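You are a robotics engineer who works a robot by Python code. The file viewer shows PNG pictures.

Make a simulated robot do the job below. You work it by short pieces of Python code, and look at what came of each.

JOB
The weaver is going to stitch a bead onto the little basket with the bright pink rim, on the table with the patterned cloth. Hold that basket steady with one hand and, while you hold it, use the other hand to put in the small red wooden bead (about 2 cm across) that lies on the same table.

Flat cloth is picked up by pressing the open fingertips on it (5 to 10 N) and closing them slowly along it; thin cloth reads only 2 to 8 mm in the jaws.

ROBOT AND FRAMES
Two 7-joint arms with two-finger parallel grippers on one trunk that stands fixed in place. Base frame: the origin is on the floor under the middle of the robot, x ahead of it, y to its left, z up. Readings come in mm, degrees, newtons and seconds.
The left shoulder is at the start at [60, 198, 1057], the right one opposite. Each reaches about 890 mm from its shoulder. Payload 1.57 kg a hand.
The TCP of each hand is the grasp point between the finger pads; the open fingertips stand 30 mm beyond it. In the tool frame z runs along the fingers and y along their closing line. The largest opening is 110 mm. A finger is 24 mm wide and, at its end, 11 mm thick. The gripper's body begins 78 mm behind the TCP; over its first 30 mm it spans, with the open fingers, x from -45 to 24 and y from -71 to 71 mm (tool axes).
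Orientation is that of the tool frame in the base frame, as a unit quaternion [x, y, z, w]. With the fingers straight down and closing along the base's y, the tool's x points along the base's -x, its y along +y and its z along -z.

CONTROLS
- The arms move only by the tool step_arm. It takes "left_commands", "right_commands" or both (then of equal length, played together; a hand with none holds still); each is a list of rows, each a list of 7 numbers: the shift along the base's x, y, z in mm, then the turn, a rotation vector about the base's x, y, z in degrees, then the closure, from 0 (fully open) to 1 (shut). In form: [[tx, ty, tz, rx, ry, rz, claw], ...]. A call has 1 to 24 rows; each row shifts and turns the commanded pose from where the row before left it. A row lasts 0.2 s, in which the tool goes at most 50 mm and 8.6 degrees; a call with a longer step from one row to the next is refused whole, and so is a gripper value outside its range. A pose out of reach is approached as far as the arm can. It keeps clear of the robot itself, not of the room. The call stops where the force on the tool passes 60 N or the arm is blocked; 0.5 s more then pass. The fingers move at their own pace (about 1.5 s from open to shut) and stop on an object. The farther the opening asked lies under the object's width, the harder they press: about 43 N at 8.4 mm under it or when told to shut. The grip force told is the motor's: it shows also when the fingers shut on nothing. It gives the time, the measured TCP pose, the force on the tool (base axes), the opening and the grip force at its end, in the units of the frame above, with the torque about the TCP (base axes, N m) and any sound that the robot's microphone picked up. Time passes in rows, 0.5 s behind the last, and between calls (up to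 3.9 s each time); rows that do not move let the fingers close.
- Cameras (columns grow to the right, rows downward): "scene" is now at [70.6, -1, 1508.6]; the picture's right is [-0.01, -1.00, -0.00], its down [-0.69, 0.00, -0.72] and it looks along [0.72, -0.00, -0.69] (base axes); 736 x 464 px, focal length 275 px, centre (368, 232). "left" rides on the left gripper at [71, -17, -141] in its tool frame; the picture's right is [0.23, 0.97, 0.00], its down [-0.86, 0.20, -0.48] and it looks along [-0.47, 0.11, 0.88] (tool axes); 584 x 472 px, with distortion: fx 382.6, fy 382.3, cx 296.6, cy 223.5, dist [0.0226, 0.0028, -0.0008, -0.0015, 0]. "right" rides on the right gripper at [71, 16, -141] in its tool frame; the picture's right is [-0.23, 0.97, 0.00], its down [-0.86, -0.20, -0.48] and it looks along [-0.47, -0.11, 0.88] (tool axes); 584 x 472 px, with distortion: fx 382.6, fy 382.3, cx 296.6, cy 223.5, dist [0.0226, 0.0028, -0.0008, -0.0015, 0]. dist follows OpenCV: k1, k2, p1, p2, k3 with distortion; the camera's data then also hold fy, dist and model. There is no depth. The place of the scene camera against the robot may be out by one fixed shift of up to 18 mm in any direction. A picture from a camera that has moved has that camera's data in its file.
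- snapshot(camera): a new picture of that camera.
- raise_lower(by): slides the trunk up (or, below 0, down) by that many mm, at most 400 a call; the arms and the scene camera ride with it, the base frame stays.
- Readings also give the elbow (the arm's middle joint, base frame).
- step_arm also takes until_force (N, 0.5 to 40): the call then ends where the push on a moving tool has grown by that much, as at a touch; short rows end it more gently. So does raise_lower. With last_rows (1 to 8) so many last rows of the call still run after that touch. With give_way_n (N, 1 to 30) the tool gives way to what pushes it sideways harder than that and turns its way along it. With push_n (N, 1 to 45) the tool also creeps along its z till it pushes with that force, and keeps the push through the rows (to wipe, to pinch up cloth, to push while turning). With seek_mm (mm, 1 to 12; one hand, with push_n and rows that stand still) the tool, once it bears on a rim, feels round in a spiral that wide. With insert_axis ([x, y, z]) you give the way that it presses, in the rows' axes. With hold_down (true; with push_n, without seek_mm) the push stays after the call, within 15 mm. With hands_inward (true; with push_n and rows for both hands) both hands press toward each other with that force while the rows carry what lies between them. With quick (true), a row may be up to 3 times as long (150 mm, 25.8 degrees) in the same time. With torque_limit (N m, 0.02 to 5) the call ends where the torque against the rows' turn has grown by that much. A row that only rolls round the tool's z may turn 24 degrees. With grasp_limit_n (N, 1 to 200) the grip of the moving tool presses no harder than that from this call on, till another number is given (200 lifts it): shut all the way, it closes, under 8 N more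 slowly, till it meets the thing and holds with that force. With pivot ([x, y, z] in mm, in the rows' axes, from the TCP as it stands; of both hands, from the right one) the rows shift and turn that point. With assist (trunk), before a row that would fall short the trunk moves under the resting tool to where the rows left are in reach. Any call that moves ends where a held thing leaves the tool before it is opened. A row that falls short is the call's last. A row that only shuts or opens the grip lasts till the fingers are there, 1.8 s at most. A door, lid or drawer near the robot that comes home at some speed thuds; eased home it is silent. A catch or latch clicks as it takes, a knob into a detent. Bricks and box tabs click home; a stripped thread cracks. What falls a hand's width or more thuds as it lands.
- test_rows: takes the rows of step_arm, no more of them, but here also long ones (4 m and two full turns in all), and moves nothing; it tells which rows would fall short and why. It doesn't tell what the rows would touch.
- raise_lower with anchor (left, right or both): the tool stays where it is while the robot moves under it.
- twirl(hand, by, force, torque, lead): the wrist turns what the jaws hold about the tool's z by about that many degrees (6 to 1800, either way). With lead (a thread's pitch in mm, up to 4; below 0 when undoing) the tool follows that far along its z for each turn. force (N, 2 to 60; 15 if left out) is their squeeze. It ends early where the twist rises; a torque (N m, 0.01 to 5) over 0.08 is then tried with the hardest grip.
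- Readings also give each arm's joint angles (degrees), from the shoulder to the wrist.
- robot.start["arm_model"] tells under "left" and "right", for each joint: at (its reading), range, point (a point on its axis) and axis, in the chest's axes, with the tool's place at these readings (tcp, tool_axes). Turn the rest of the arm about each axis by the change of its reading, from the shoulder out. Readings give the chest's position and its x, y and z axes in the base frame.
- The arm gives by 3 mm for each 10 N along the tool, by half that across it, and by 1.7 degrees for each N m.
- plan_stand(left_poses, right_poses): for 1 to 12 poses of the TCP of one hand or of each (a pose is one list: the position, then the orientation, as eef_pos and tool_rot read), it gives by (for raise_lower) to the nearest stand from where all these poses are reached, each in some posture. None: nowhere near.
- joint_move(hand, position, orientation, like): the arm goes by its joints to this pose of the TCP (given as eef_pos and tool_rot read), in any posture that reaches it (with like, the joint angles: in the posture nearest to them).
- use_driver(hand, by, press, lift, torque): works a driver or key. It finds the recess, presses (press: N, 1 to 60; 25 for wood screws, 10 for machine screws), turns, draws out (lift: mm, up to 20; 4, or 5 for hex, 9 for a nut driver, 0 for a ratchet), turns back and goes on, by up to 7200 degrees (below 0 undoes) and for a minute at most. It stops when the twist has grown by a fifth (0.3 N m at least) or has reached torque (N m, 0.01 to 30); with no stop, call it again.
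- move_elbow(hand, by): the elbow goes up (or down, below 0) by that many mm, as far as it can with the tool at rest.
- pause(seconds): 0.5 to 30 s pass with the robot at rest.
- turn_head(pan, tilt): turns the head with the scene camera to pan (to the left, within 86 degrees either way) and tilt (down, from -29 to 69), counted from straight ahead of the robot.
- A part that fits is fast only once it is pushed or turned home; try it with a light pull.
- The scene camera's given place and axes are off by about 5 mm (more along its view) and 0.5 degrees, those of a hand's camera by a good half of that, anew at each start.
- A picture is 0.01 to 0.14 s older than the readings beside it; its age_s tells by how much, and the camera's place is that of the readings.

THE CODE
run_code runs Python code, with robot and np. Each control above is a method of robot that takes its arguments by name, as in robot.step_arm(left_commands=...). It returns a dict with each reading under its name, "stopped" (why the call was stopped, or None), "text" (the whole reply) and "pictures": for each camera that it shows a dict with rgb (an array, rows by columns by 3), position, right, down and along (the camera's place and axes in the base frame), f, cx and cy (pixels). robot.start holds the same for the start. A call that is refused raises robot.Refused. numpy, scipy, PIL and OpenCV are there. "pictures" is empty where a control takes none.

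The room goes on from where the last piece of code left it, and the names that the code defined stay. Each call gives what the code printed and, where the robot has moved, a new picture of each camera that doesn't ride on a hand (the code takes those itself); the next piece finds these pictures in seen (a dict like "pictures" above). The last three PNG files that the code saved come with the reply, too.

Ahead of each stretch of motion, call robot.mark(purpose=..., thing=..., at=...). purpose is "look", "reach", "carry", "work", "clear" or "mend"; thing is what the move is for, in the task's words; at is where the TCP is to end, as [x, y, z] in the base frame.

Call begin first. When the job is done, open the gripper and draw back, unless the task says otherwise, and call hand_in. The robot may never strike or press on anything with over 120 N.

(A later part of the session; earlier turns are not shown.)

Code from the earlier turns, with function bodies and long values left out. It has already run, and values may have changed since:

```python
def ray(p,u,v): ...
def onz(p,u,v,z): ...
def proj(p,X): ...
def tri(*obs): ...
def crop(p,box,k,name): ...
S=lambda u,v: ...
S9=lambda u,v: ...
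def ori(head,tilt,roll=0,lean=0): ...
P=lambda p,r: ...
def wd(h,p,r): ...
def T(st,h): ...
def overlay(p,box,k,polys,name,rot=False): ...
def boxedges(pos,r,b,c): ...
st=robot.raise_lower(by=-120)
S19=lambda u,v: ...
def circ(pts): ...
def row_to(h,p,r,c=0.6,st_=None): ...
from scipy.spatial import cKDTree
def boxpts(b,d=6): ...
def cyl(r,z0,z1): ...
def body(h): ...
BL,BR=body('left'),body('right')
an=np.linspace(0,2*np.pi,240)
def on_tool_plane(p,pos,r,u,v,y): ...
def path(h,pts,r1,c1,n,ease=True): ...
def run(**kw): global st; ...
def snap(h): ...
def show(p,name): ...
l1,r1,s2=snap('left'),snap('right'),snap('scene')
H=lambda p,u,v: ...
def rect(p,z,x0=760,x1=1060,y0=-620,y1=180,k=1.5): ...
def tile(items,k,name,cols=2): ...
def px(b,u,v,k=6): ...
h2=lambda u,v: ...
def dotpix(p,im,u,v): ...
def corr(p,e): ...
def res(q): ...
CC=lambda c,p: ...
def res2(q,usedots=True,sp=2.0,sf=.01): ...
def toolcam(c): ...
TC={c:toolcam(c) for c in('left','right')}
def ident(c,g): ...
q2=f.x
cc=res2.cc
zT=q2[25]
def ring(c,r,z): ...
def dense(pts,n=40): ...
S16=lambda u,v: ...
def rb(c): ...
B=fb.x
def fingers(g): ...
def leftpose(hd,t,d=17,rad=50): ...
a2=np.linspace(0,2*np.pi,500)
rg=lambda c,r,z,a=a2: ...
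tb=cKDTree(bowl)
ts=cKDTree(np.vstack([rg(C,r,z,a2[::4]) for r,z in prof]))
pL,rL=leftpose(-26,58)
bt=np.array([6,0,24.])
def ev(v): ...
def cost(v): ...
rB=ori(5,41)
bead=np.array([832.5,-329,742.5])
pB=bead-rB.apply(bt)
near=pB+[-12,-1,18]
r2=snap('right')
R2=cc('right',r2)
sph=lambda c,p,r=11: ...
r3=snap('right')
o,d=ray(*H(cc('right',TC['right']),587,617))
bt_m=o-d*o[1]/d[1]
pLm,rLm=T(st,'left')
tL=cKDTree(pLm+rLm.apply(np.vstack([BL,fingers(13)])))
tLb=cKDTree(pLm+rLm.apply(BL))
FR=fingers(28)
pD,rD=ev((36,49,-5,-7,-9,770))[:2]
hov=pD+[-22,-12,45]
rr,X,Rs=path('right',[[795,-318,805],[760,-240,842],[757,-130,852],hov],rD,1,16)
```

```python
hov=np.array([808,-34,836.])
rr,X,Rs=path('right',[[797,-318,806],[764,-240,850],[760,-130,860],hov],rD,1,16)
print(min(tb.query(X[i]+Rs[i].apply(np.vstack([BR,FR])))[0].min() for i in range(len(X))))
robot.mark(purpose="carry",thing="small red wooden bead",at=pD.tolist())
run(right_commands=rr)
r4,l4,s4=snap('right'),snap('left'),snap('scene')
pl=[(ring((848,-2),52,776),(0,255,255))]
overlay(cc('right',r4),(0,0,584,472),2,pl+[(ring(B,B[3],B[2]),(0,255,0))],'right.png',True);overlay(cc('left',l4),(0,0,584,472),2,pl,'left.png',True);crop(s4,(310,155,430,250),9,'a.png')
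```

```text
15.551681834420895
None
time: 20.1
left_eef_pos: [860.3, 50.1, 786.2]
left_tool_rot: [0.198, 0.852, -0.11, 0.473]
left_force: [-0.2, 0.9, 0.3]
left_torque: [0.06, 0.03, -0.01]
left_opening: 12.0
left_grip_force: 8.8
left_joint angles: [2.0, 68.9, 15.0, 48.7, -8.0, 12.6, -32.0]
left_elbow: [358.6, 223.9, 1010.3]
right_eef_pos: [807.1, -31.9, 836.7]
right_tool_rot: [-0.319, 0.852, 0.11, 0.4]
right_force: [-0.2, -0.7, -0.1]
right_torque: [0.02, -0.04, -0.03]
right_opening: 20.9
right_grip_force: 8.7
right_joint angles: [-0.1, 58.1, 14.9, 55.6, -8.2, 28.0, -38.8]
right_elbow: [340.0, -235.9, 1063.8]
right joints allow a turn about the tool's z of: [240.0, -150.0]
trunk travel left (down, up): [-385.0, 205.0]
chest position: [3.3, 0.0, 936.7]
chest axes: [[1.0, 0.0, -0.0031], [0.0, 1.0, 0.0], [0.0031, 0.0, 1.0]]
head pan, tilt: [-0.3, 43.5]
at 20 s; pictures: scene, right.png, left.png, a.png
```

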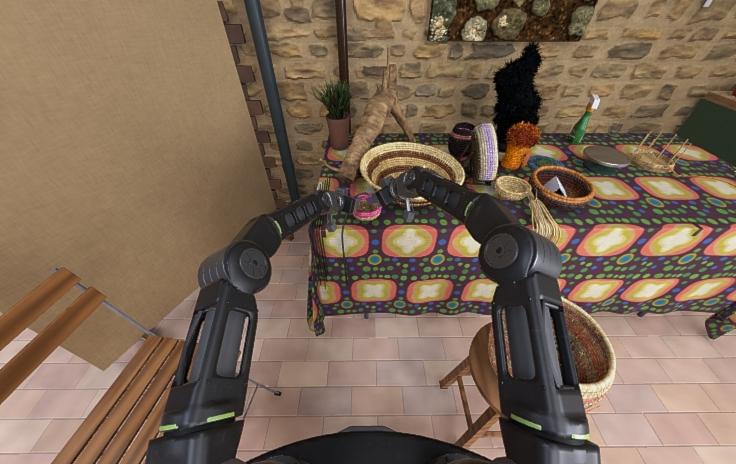

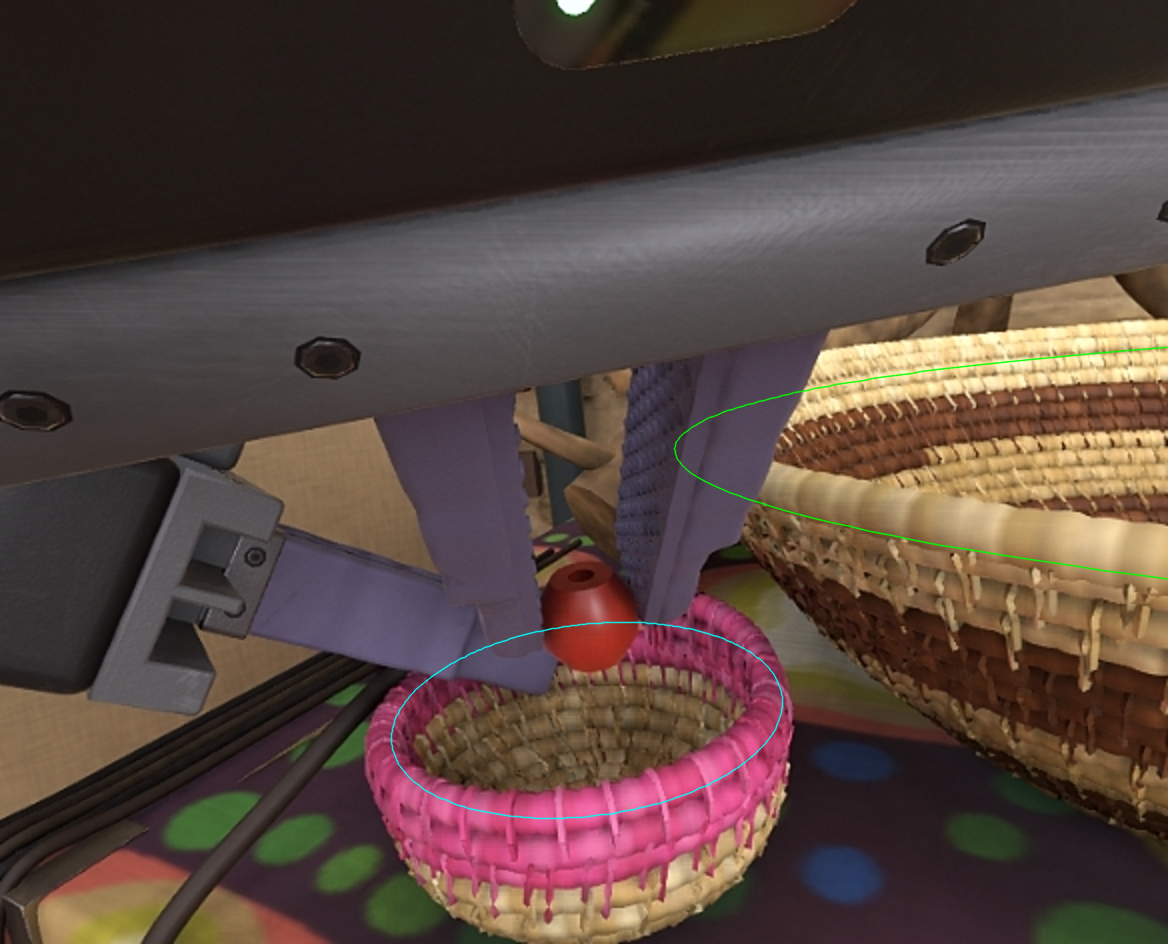

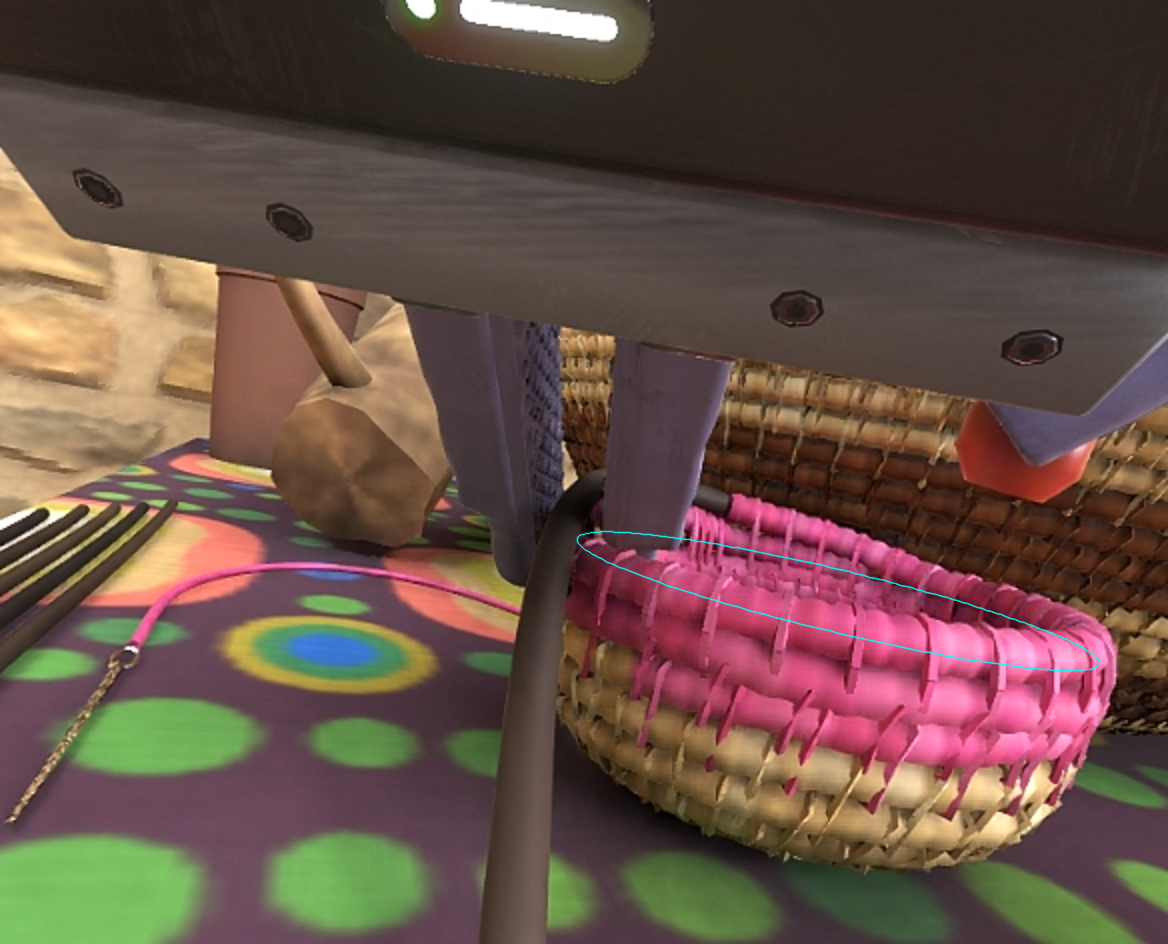

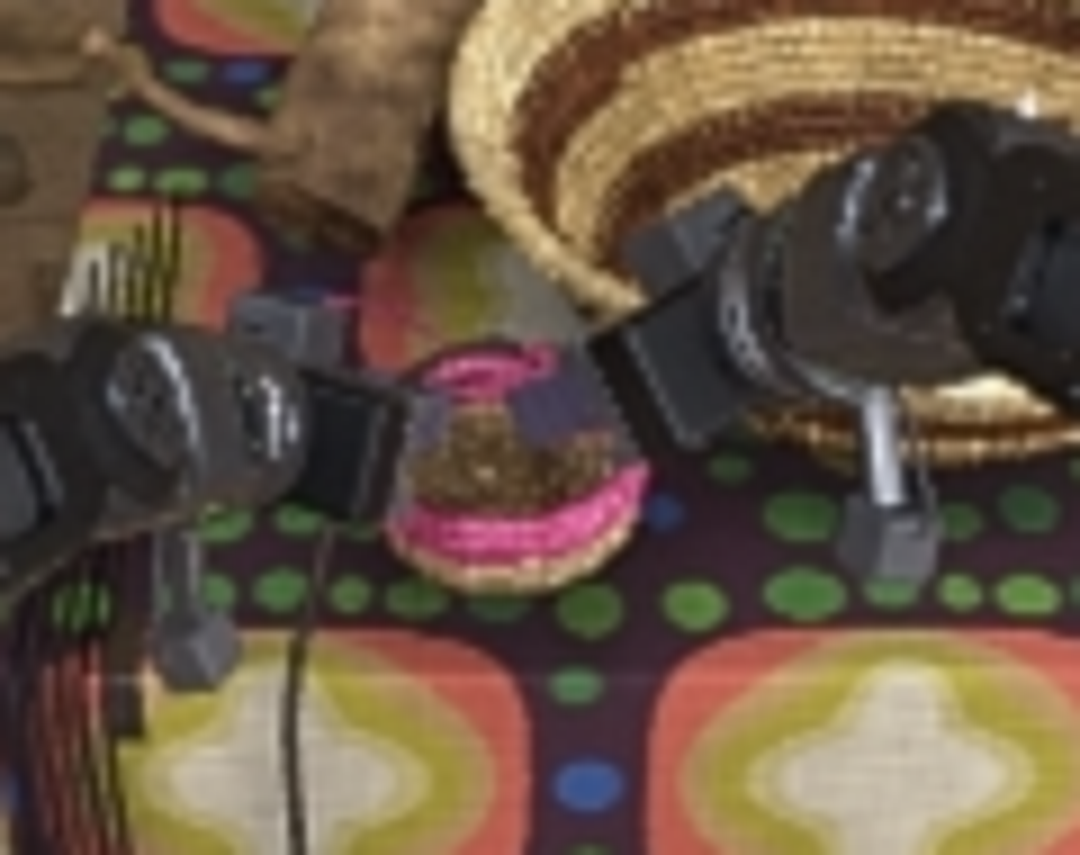

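```python
R4,L4,S4=cc('right',r4),cc('left',l4),cc('scene',s4)
pLm,rLm=T(st,'left');pRm,rRm=T(st,'right')
bx=[(-24,24),(-57,57),(-100,-78)]
pl=boxedges(pLm,rLm,bx,(0,255,0))+[(ring((846,-1),53,779),(0,255,255))]
overlay(R4,(150,0,584,330),3,pl,'right.png',True)
s4g=dict(S4,rgb=(255*(S4['rgb']/255.)**.6).astype(np.uint8))
overlay(s4g,(310,155,430,250),9,pl+boxedges(pRm,rRm,bx,(255,0,0)),'a.png')
print('bead',tri(H(R4,587,617),H(L4,1024,440)));print(rRm.inv().apply(tri(H(R4,587,617),H(L4,1024,440))[0]-pRm))
```

```text
bead (array([821.7, -22.2, 812.7]), [0.8, 0.8])
[ 6.7 -0.1 29. ]
at 20 s; pictures: right.png, a.png
```

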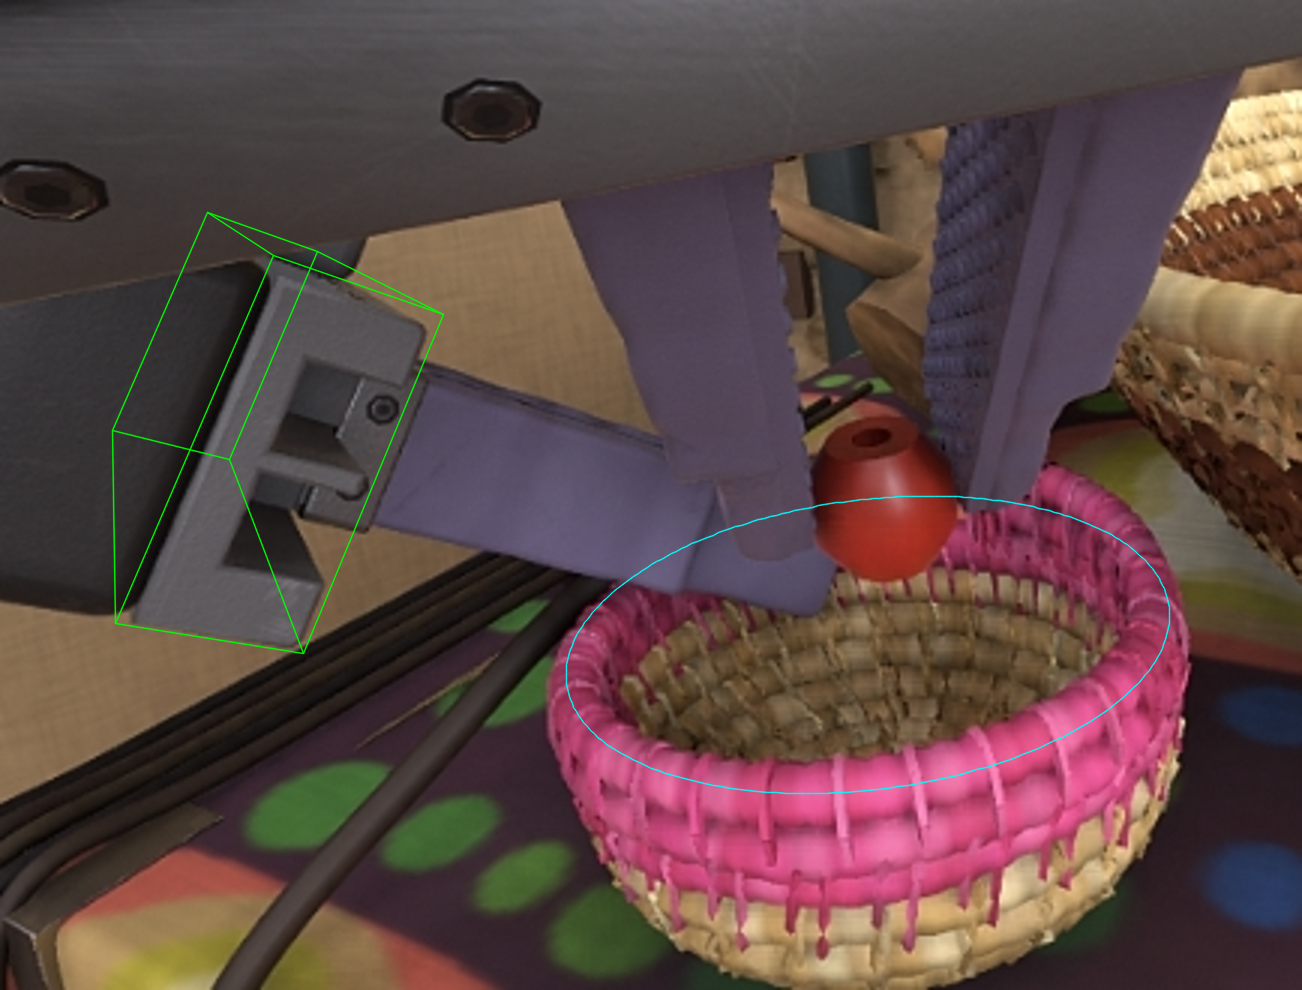

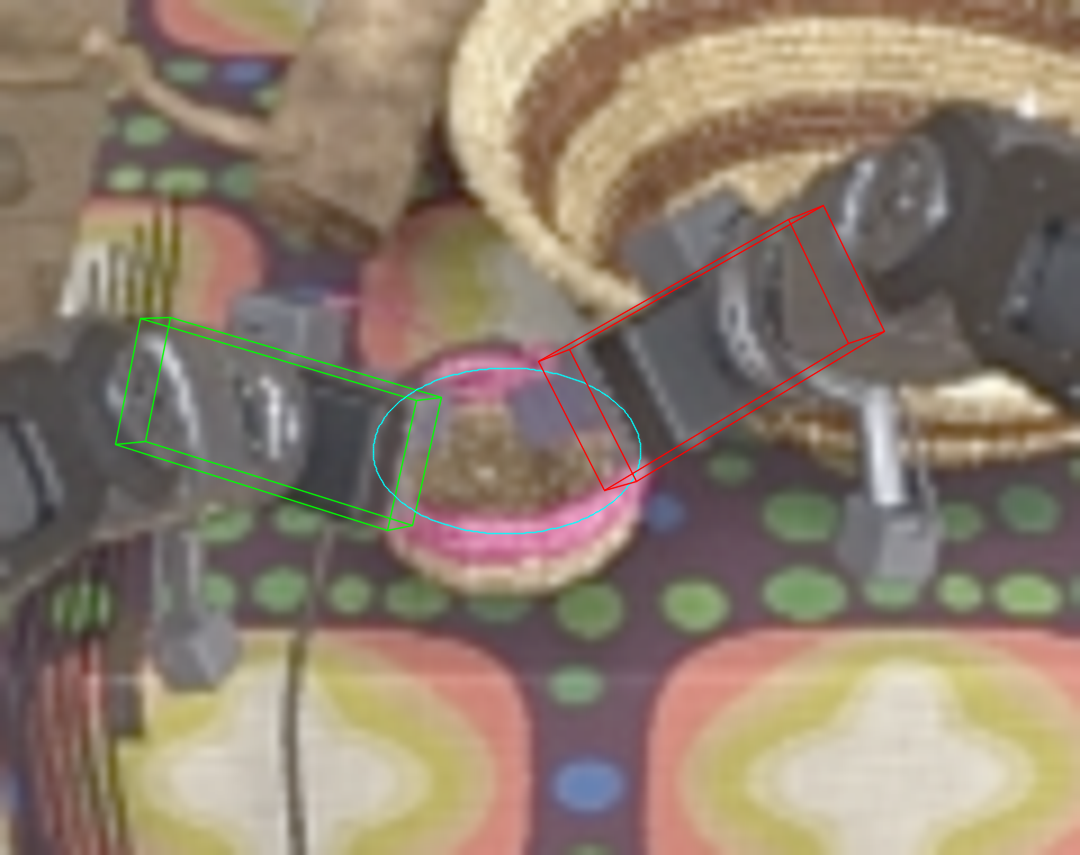

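```python
def body(h):
    cy=-17 if h=='left' else 16
    return np.vstack([boxpts([(-24,24),(-56,56),(-130,-78)],4),boxpts([(-47,-24),(-22,22),(-130,-78)]),cyl(38,-200,-125),cyl(52,-285,-200),boxpts([(35,92),(cy-20,cy+20),(-175,-125)])])
BL,BR=body('left'),body('right');tL=cKDTree(pLm+rLm.apply(np.vstack([BL,fingers(13)])))
C=np.array([846.5,-1.5,781]);prof=dense([(52.5,779.5),(51.5,771),(50,763),(46,754),(42,746),(35,737),(0,737)],5)
ts=cKDTree(np.vstack([rg(C,r,z,a2[::3]) for r,z in prof]));FR=fingers(28);bt=np.array([7,0,27.])
out=[]
for dx in range(-8,16,3):
  for dy in range(-12,8,3):
    for z in range(754,776,2):
        e=ev((36,49,-5,dx,dy,z))
        if e[5]>=3.5:
            if e[3]>=11 and e[4]>=10: out.append((z,dx,dy,e[0],np.array(e[2:])))
            break
for o in sorted(out,key=lambda t:t[0])[:14]:print(o)
```

```text
(766, -2, -6, array([831.4, -16.3, 789. ]), array([628. ,  12.1,  15.8,   4.2]))
(768, -2, -9, array([831.4, -19.3, 791. ]), array([628. ,  14.8,  15.7,   3.6]))
(768, 1, -9, array([834.4, -19.3, 791. ]), array([631. ,  13.5,  13. ,   3.6]))
(770, -5, -9, array([828.4, -19.3, 793. ]), array([625. ,  16.1,  17.9,   4.6]))
(770, -5, -6, array([828.4, -16.3, 793. ]), array([625. ,  13.4,  19.5,   4.8]))
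(770, 4, -9, array([837.4, -19.3, 793. ]), array([634. ,  12.3,  11. ,   4.3]))
(772, -8, -9, array([825.4, -19.3, 795. ]), array([622. ,  17.4,  19.5,   4. ]))
(772, -8, -6, array([825.4, -16.3, 795. ]), array([623. ,  14.7,  21.1,   3.9]))
(772, -8, -3, array([825.4, -13.3, 795. ]), array([623. ,  12.1,  22.8,   3.7]))
(774, -8, -12, array([825.4, -22.3, 797. ]), array([622. ,  20.1,  17.2,   4.3]))
(774, -5, -12, array([828.4, -22.3, 797. ]), array([625. ,  18.8,  14.8,   4.4]))
(774, -2, -12, array([831.4, -22.3, 797. ]), array([628. ,  17.5,  12.6,   4.4]))
(774, 1, -12, array([834.4, -22.3, 797. ]), array([631. ,  16.2,  10.3,   4.1]))
at 20 s; pictures: none, as the robot has not moved
```

```python
pD=np.array([831.5,-18.5,789.])
rr,X,Rs=path('right',[[823,-24,813],pD],rD,1,7)
t=robot.test_rows(right_commands=rr);print(t['text'])
if 'every row' in t['text']:
    robot.mark(purpose="carry",thing="small red wooden bead",at=pD.tolist())
    run(right_commands=rr,until_force=4)
    r5,l5=snap('right'),snap('left');show(r5,'right.png');show(l5,'left.png')
```

```text
every row is in reach
None
time: 22.7
left_eef_pos: [860.4, 50.1, 786.1]
left_tool_rot: [0.198, 0.852, -0.11, 0.473]
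left_force: [-0.5, -0.4, 0.0]
left_torque: [0.05, 0.02, -0.01]
left_opening: 12.0
left_grip_force: 8.5
left_joint angles: [2.0, 68.9, 14.9, 48.7, -8.0, 12.6, -32.0]
left_elbow: [358.6, 223.9, 1010.3]
right_eef_pos: [830.2, -16.2, 790.4]
right_tool_rot: [-0.319, 0.852, 0.11, 0.4]
right_force: [0.3, 0.0, -0.5]
right_torque: [0.01, 0.01, -0.03]
right_opening: 20.9
right_grip_force: 8.8
right_joint angles: [-1.1, 69.0, 15.2, 43.5, -8.4, 29.1, -40.7]
right_elbow: [359.5, -210.7, 1013.9]
right joints allow a turn about the tool's z of: [240.0, -150.0]
trunk travel left (down, up): [-385.0, 205.0]
chest position: [2.4, 1.1, 936.4]
chest axes: [[1.0, 0.0, -0.0032], [0.0, 1.0, -0.0001], [0.0032, 0.0001, 1.0]]
head pan, tilt: [-0.3, 43.5]
at 23 s; pictures: scene, right.png, left.png
```

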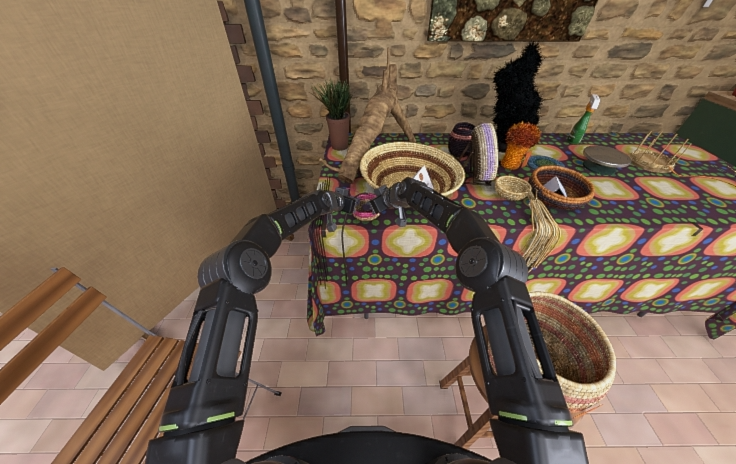

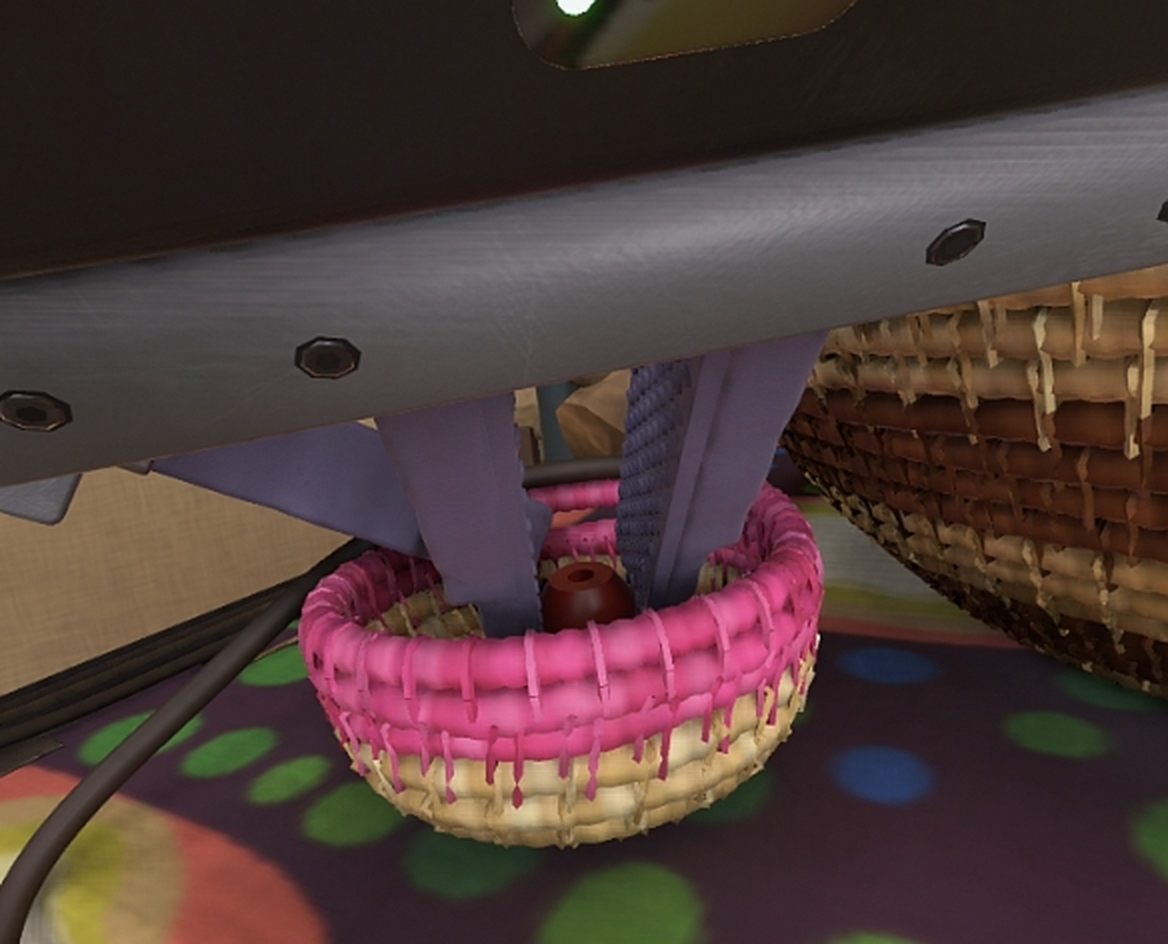

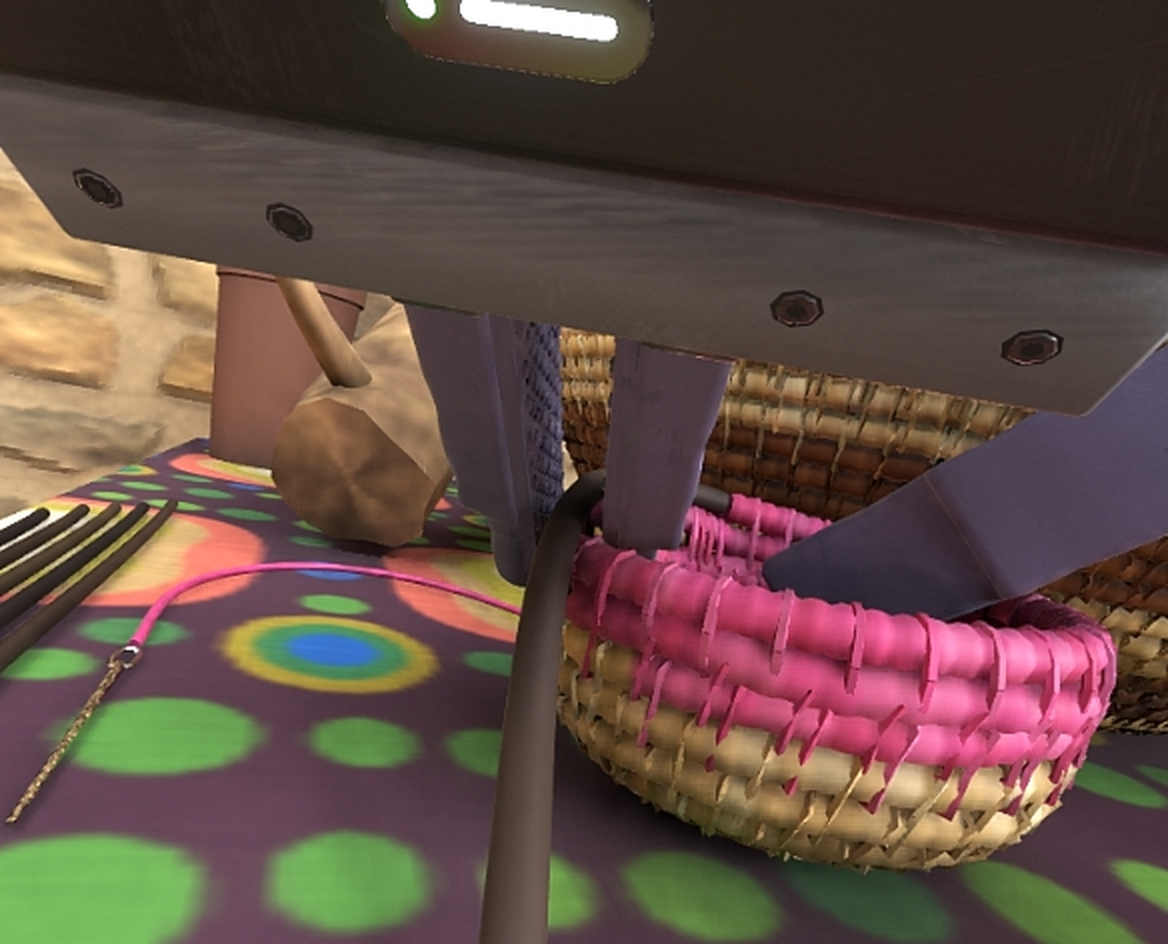

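```python
endR=np.array([725,-115,895.])
rr,X,Rs=path('right',[[822,-25,812],[800,-42,842],endR],ori(28,49,-5),1-29/110,10)
print([(round(tb.query(X[i]+Rs[i].apply(np.vstack([BR,FR])))[0].min()),round(tL.query(X[i]+Rs[i].apply(np.vstack([BR,FR])))[0].min()),round(ts.query(X[i]+Rs[i].apply(FR))[0].min()-4)) for i in range(len(X))])
c=1-29/110
for i,w in enumerate(rr): w[6]=c if i<6 else c*(9-i)/4
rr=[[0,0,0,0,0,0,c]]*3+rr
t=robot.test_rows(right_commands=rr);print(t['text'])
if 'every row' in t['text']:
    robot.mark(purpose="clear",thing="small red wooden bead",at=endR.tolist())
    run(right_commands=rr)
    r6,l6,s6=snap('right'),snap('left'),snap('scene');show(r6,'right.png');show(l6,'left.png');crop(s6,(320,170,420,250),10,'a.png')
```

```text
[(15, 14, 3), (16, 17, 6), (13, 23, 13), (15, 32, 18), (18, 34, 28), (27, 43, 46), (38, 58, 65), (51, 78, 85), (62, 96, 103), (72, 109, 117), (77, 117, 124)]
every row is in reach
None
time: 26.1
left_eef_pos: [860.3, 49.8, 786.1]
left_tool_rot: [0.198, 0.852, -0.11, 0.473]
left_force: [-0.2, 0.7, -0.4]
left_torque: [0.05, -0.01, 0.01]
left_opening: 12.0
left_grip_force: 8.6
left_joint angles: [1.9, 69.0, 15.0, 48.5, -8.0, 12.7, -32.0]
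left_elbow: [362.3, 223.2, 1010.9]
right_eef_pos: [724.1, -113.6, 895.8]
right_tool_rot: [-0.259, 0.872, 0.083, 0.408]
right_force: [-0.6, -0.4, -0.2]
right_torque: [-0.01, -0.02, -0.01]
right_opening: 109.8
right_grip_force: 0.1
right_joint angles: [3.9, 31.6, 11.5, 87.9, -6.6, 18.4, -31.9]
right_elbow: [250.5, -286.6, 1165.2]
right joints allow a turn about the tool's z of: [250.0, -180.0]
trunk travel left (down, up): [-385.0, 205.0]
chest position: [2.0, 0.8, 936.4]
chest axes: [[1.0, 0.0, -0.0028], [0.0, 1.0, 0.0002], [0.0028, -0.0002, 1.0]]
head pan, tilt: [-0.3, 43.5]
at 26 s; pictures: scene, right.png, left.png, a.png
```

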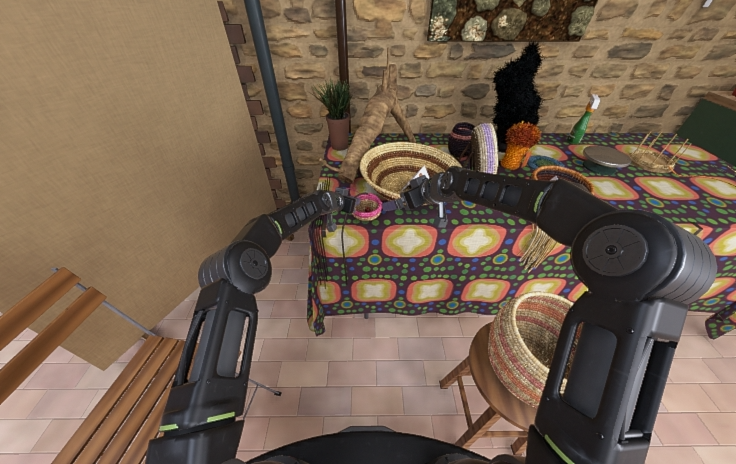

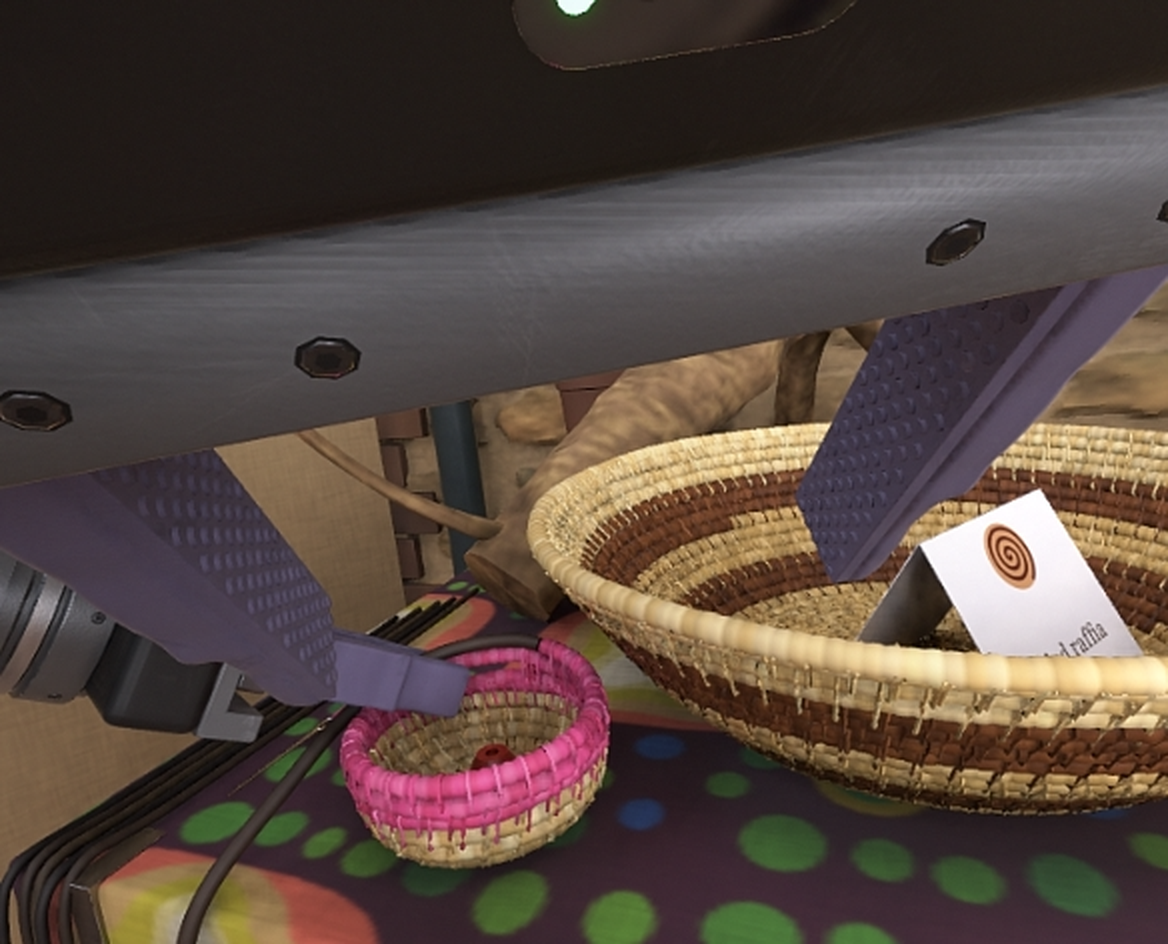

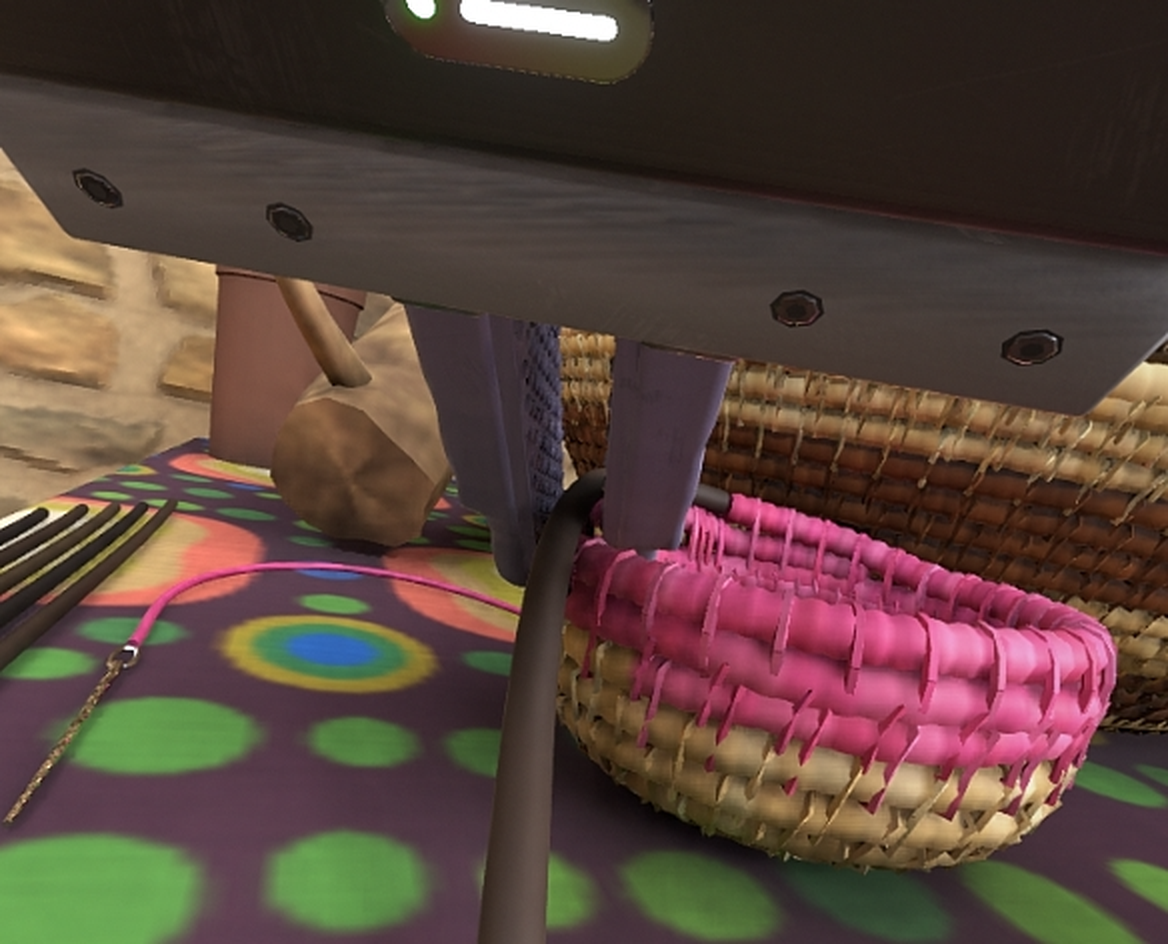

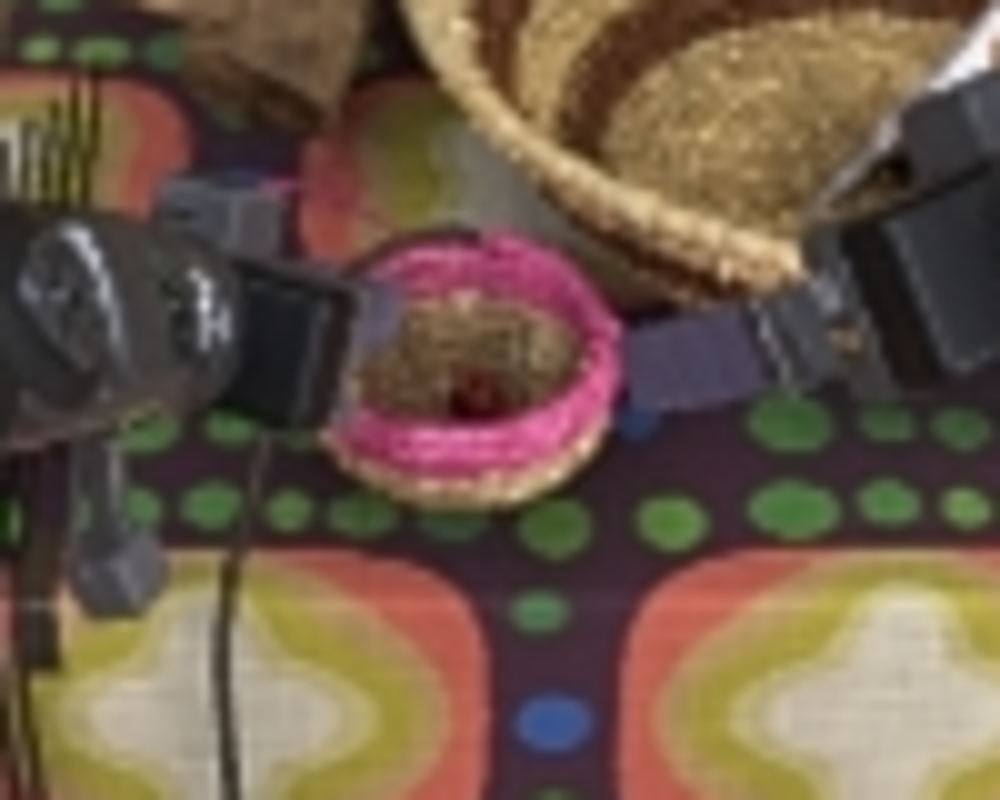

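```python
endL=np.array([735,125,890.])
c=1-36/110
rl,X,Rs=path('left',[[838,62,822],endL],rL,c,10)
for i,w in enumerate(rl): w[6]=c if i<5 else c*(9-i)/5
rl=[[0,0,0,0,0,0,c]]*2+rl
t=robot.test_rows(left_commands=rl);print(t['text'])
if 'every row' in t['text']:
    robot.mark(purpose="clear",thing="little basket with the bright pink rim",at=endL.tolist())
    run(left_commands=rl)
    r7,l7,s7=snap('right'),snap('left'),snap('scene');show(r7,'right.png');show(l7,'left.png');tile([(s2,(320,135,470,240)),(s7,(320,135,470,240))],5,'a.png')
```

```text
every row is in reach
None
time: 29.4
left_eef_pos: [733.2, 125.3, 889.7]
left_tool_rot: [0.197, 0.851, -0.108, 0.474]
left_force: [0.9, 0.2, -0.8]
left_torque: [-0.01, -0.01, 0.0]
left_opening: 109.9
left_grip_force: 0.0
left_joint angles: [15.3, 32.7, 22.1, 93.9, -6.4, 4.5, -31.7]
left_elbow: [250.9, 315.6, 1148.5]
right_eef_pos: [724.3, -113.9, 895.6]
right_tool_rot: [-0.26, 0.871, 0.083, 0.408]
right_force: [-0.2, -0.2, 0.6]
right_torque: [0.0, -0.01, -0.01]
right_opening: 109.8
right_grip_force: 0.0
right_joint angles: [4.1, 31.8, 11.6, 87.7, -6.6, 18.5, -32.1]
right_elbow: [251.6, -285.8, 1163.5]
left joints allow a turn about the tool's z of: [200.0, -280.0]
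trunk travel left (down, up): [-385.0, 205.0]
chest position: [2.1, 0.5, 935.8]
chest axes: [[1.0, 0.0, -0.0023], [0.0, 1.0, -0.0001], [0.0023, 0.0001, 1.0]]
head pan, tilt: [-0.3, 43.5]
at 29 s; pictures: scene, right.png, left.png, a.png
```

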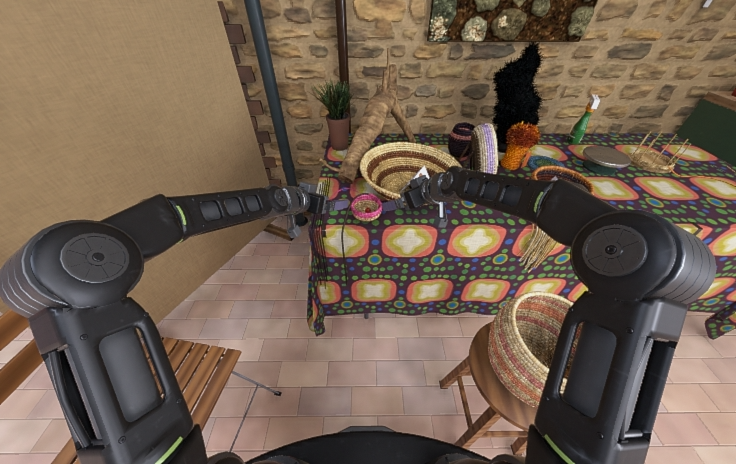

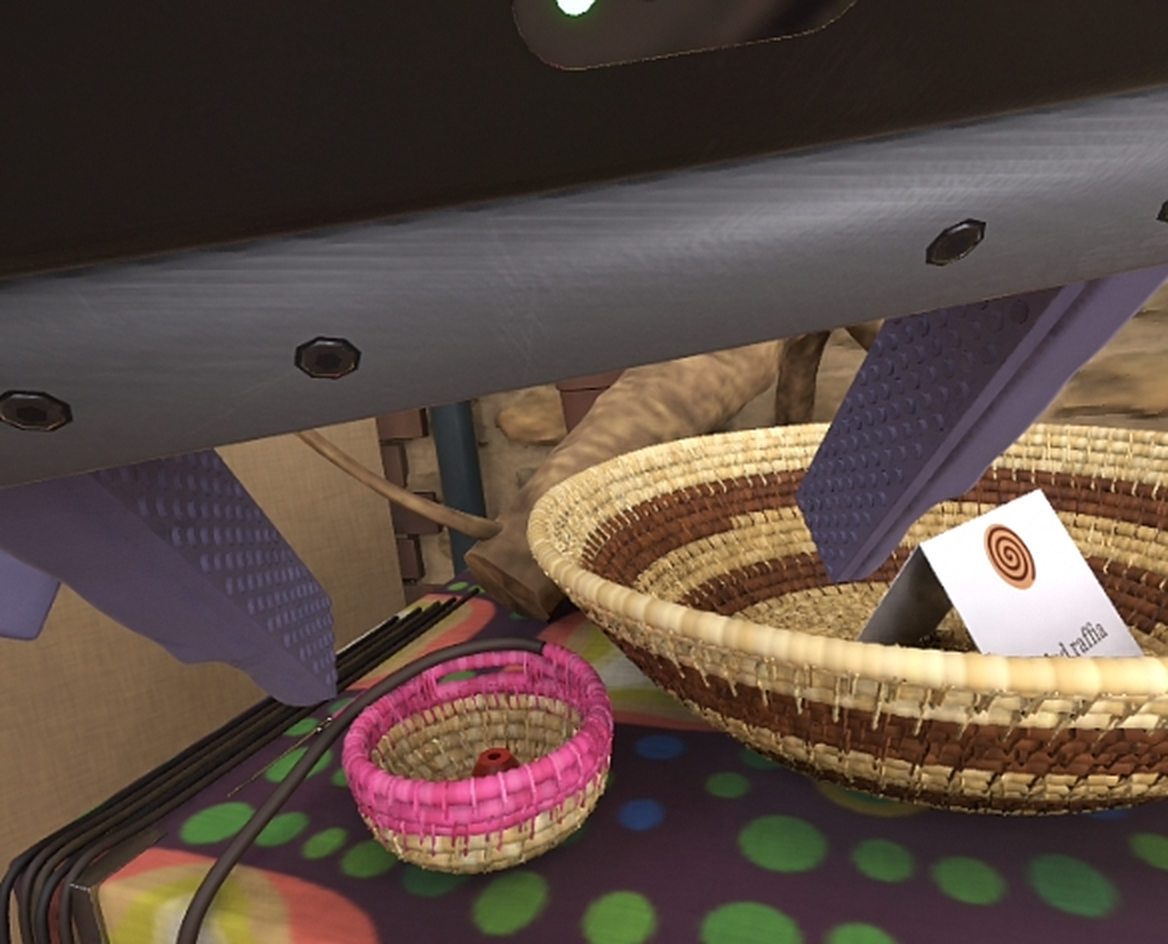

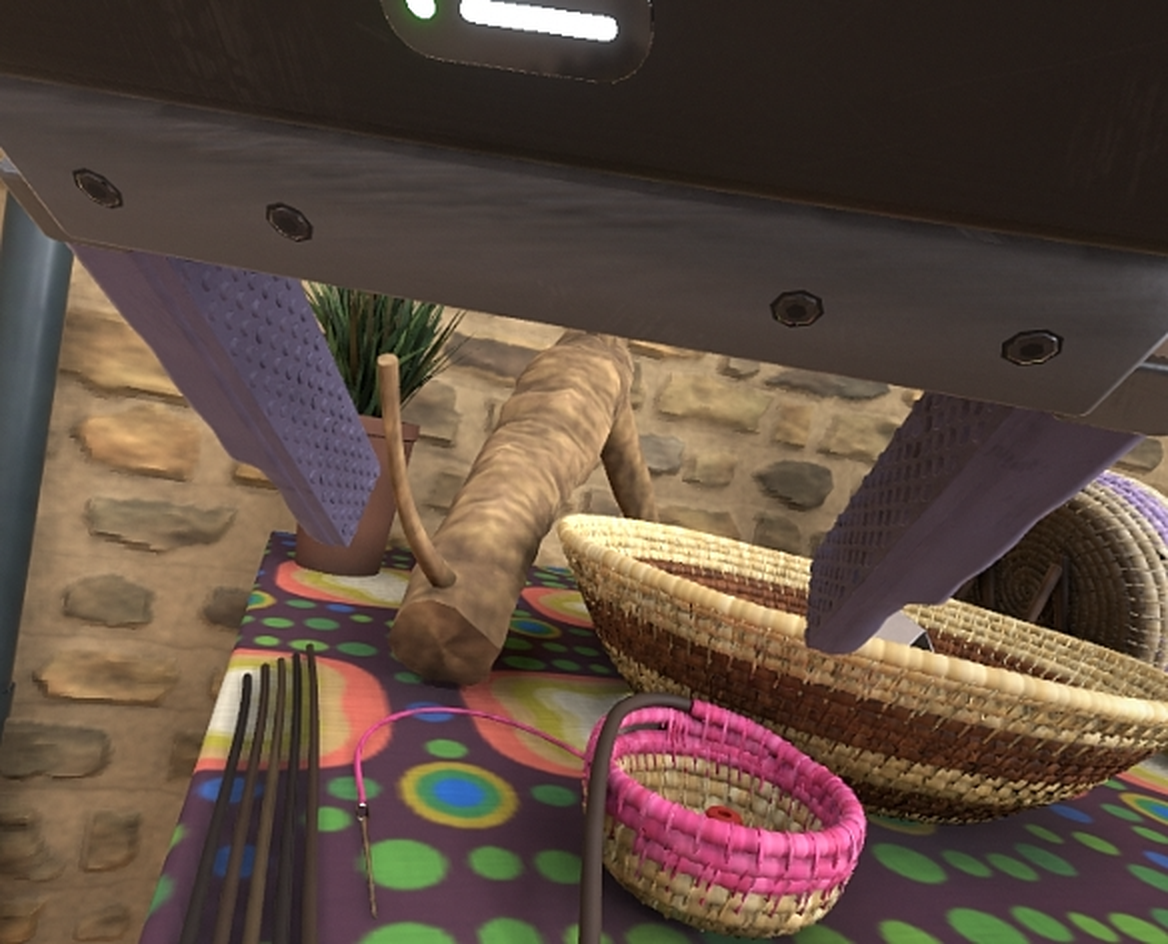

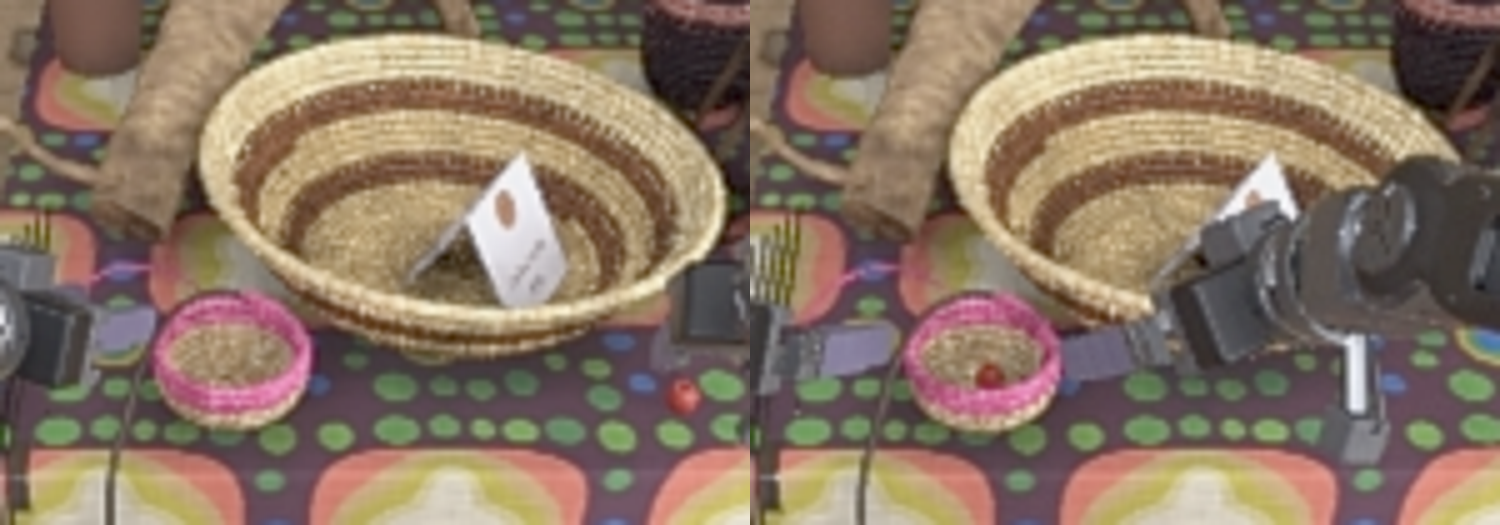

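Request:
hand_in()

```text
Handed in.
```

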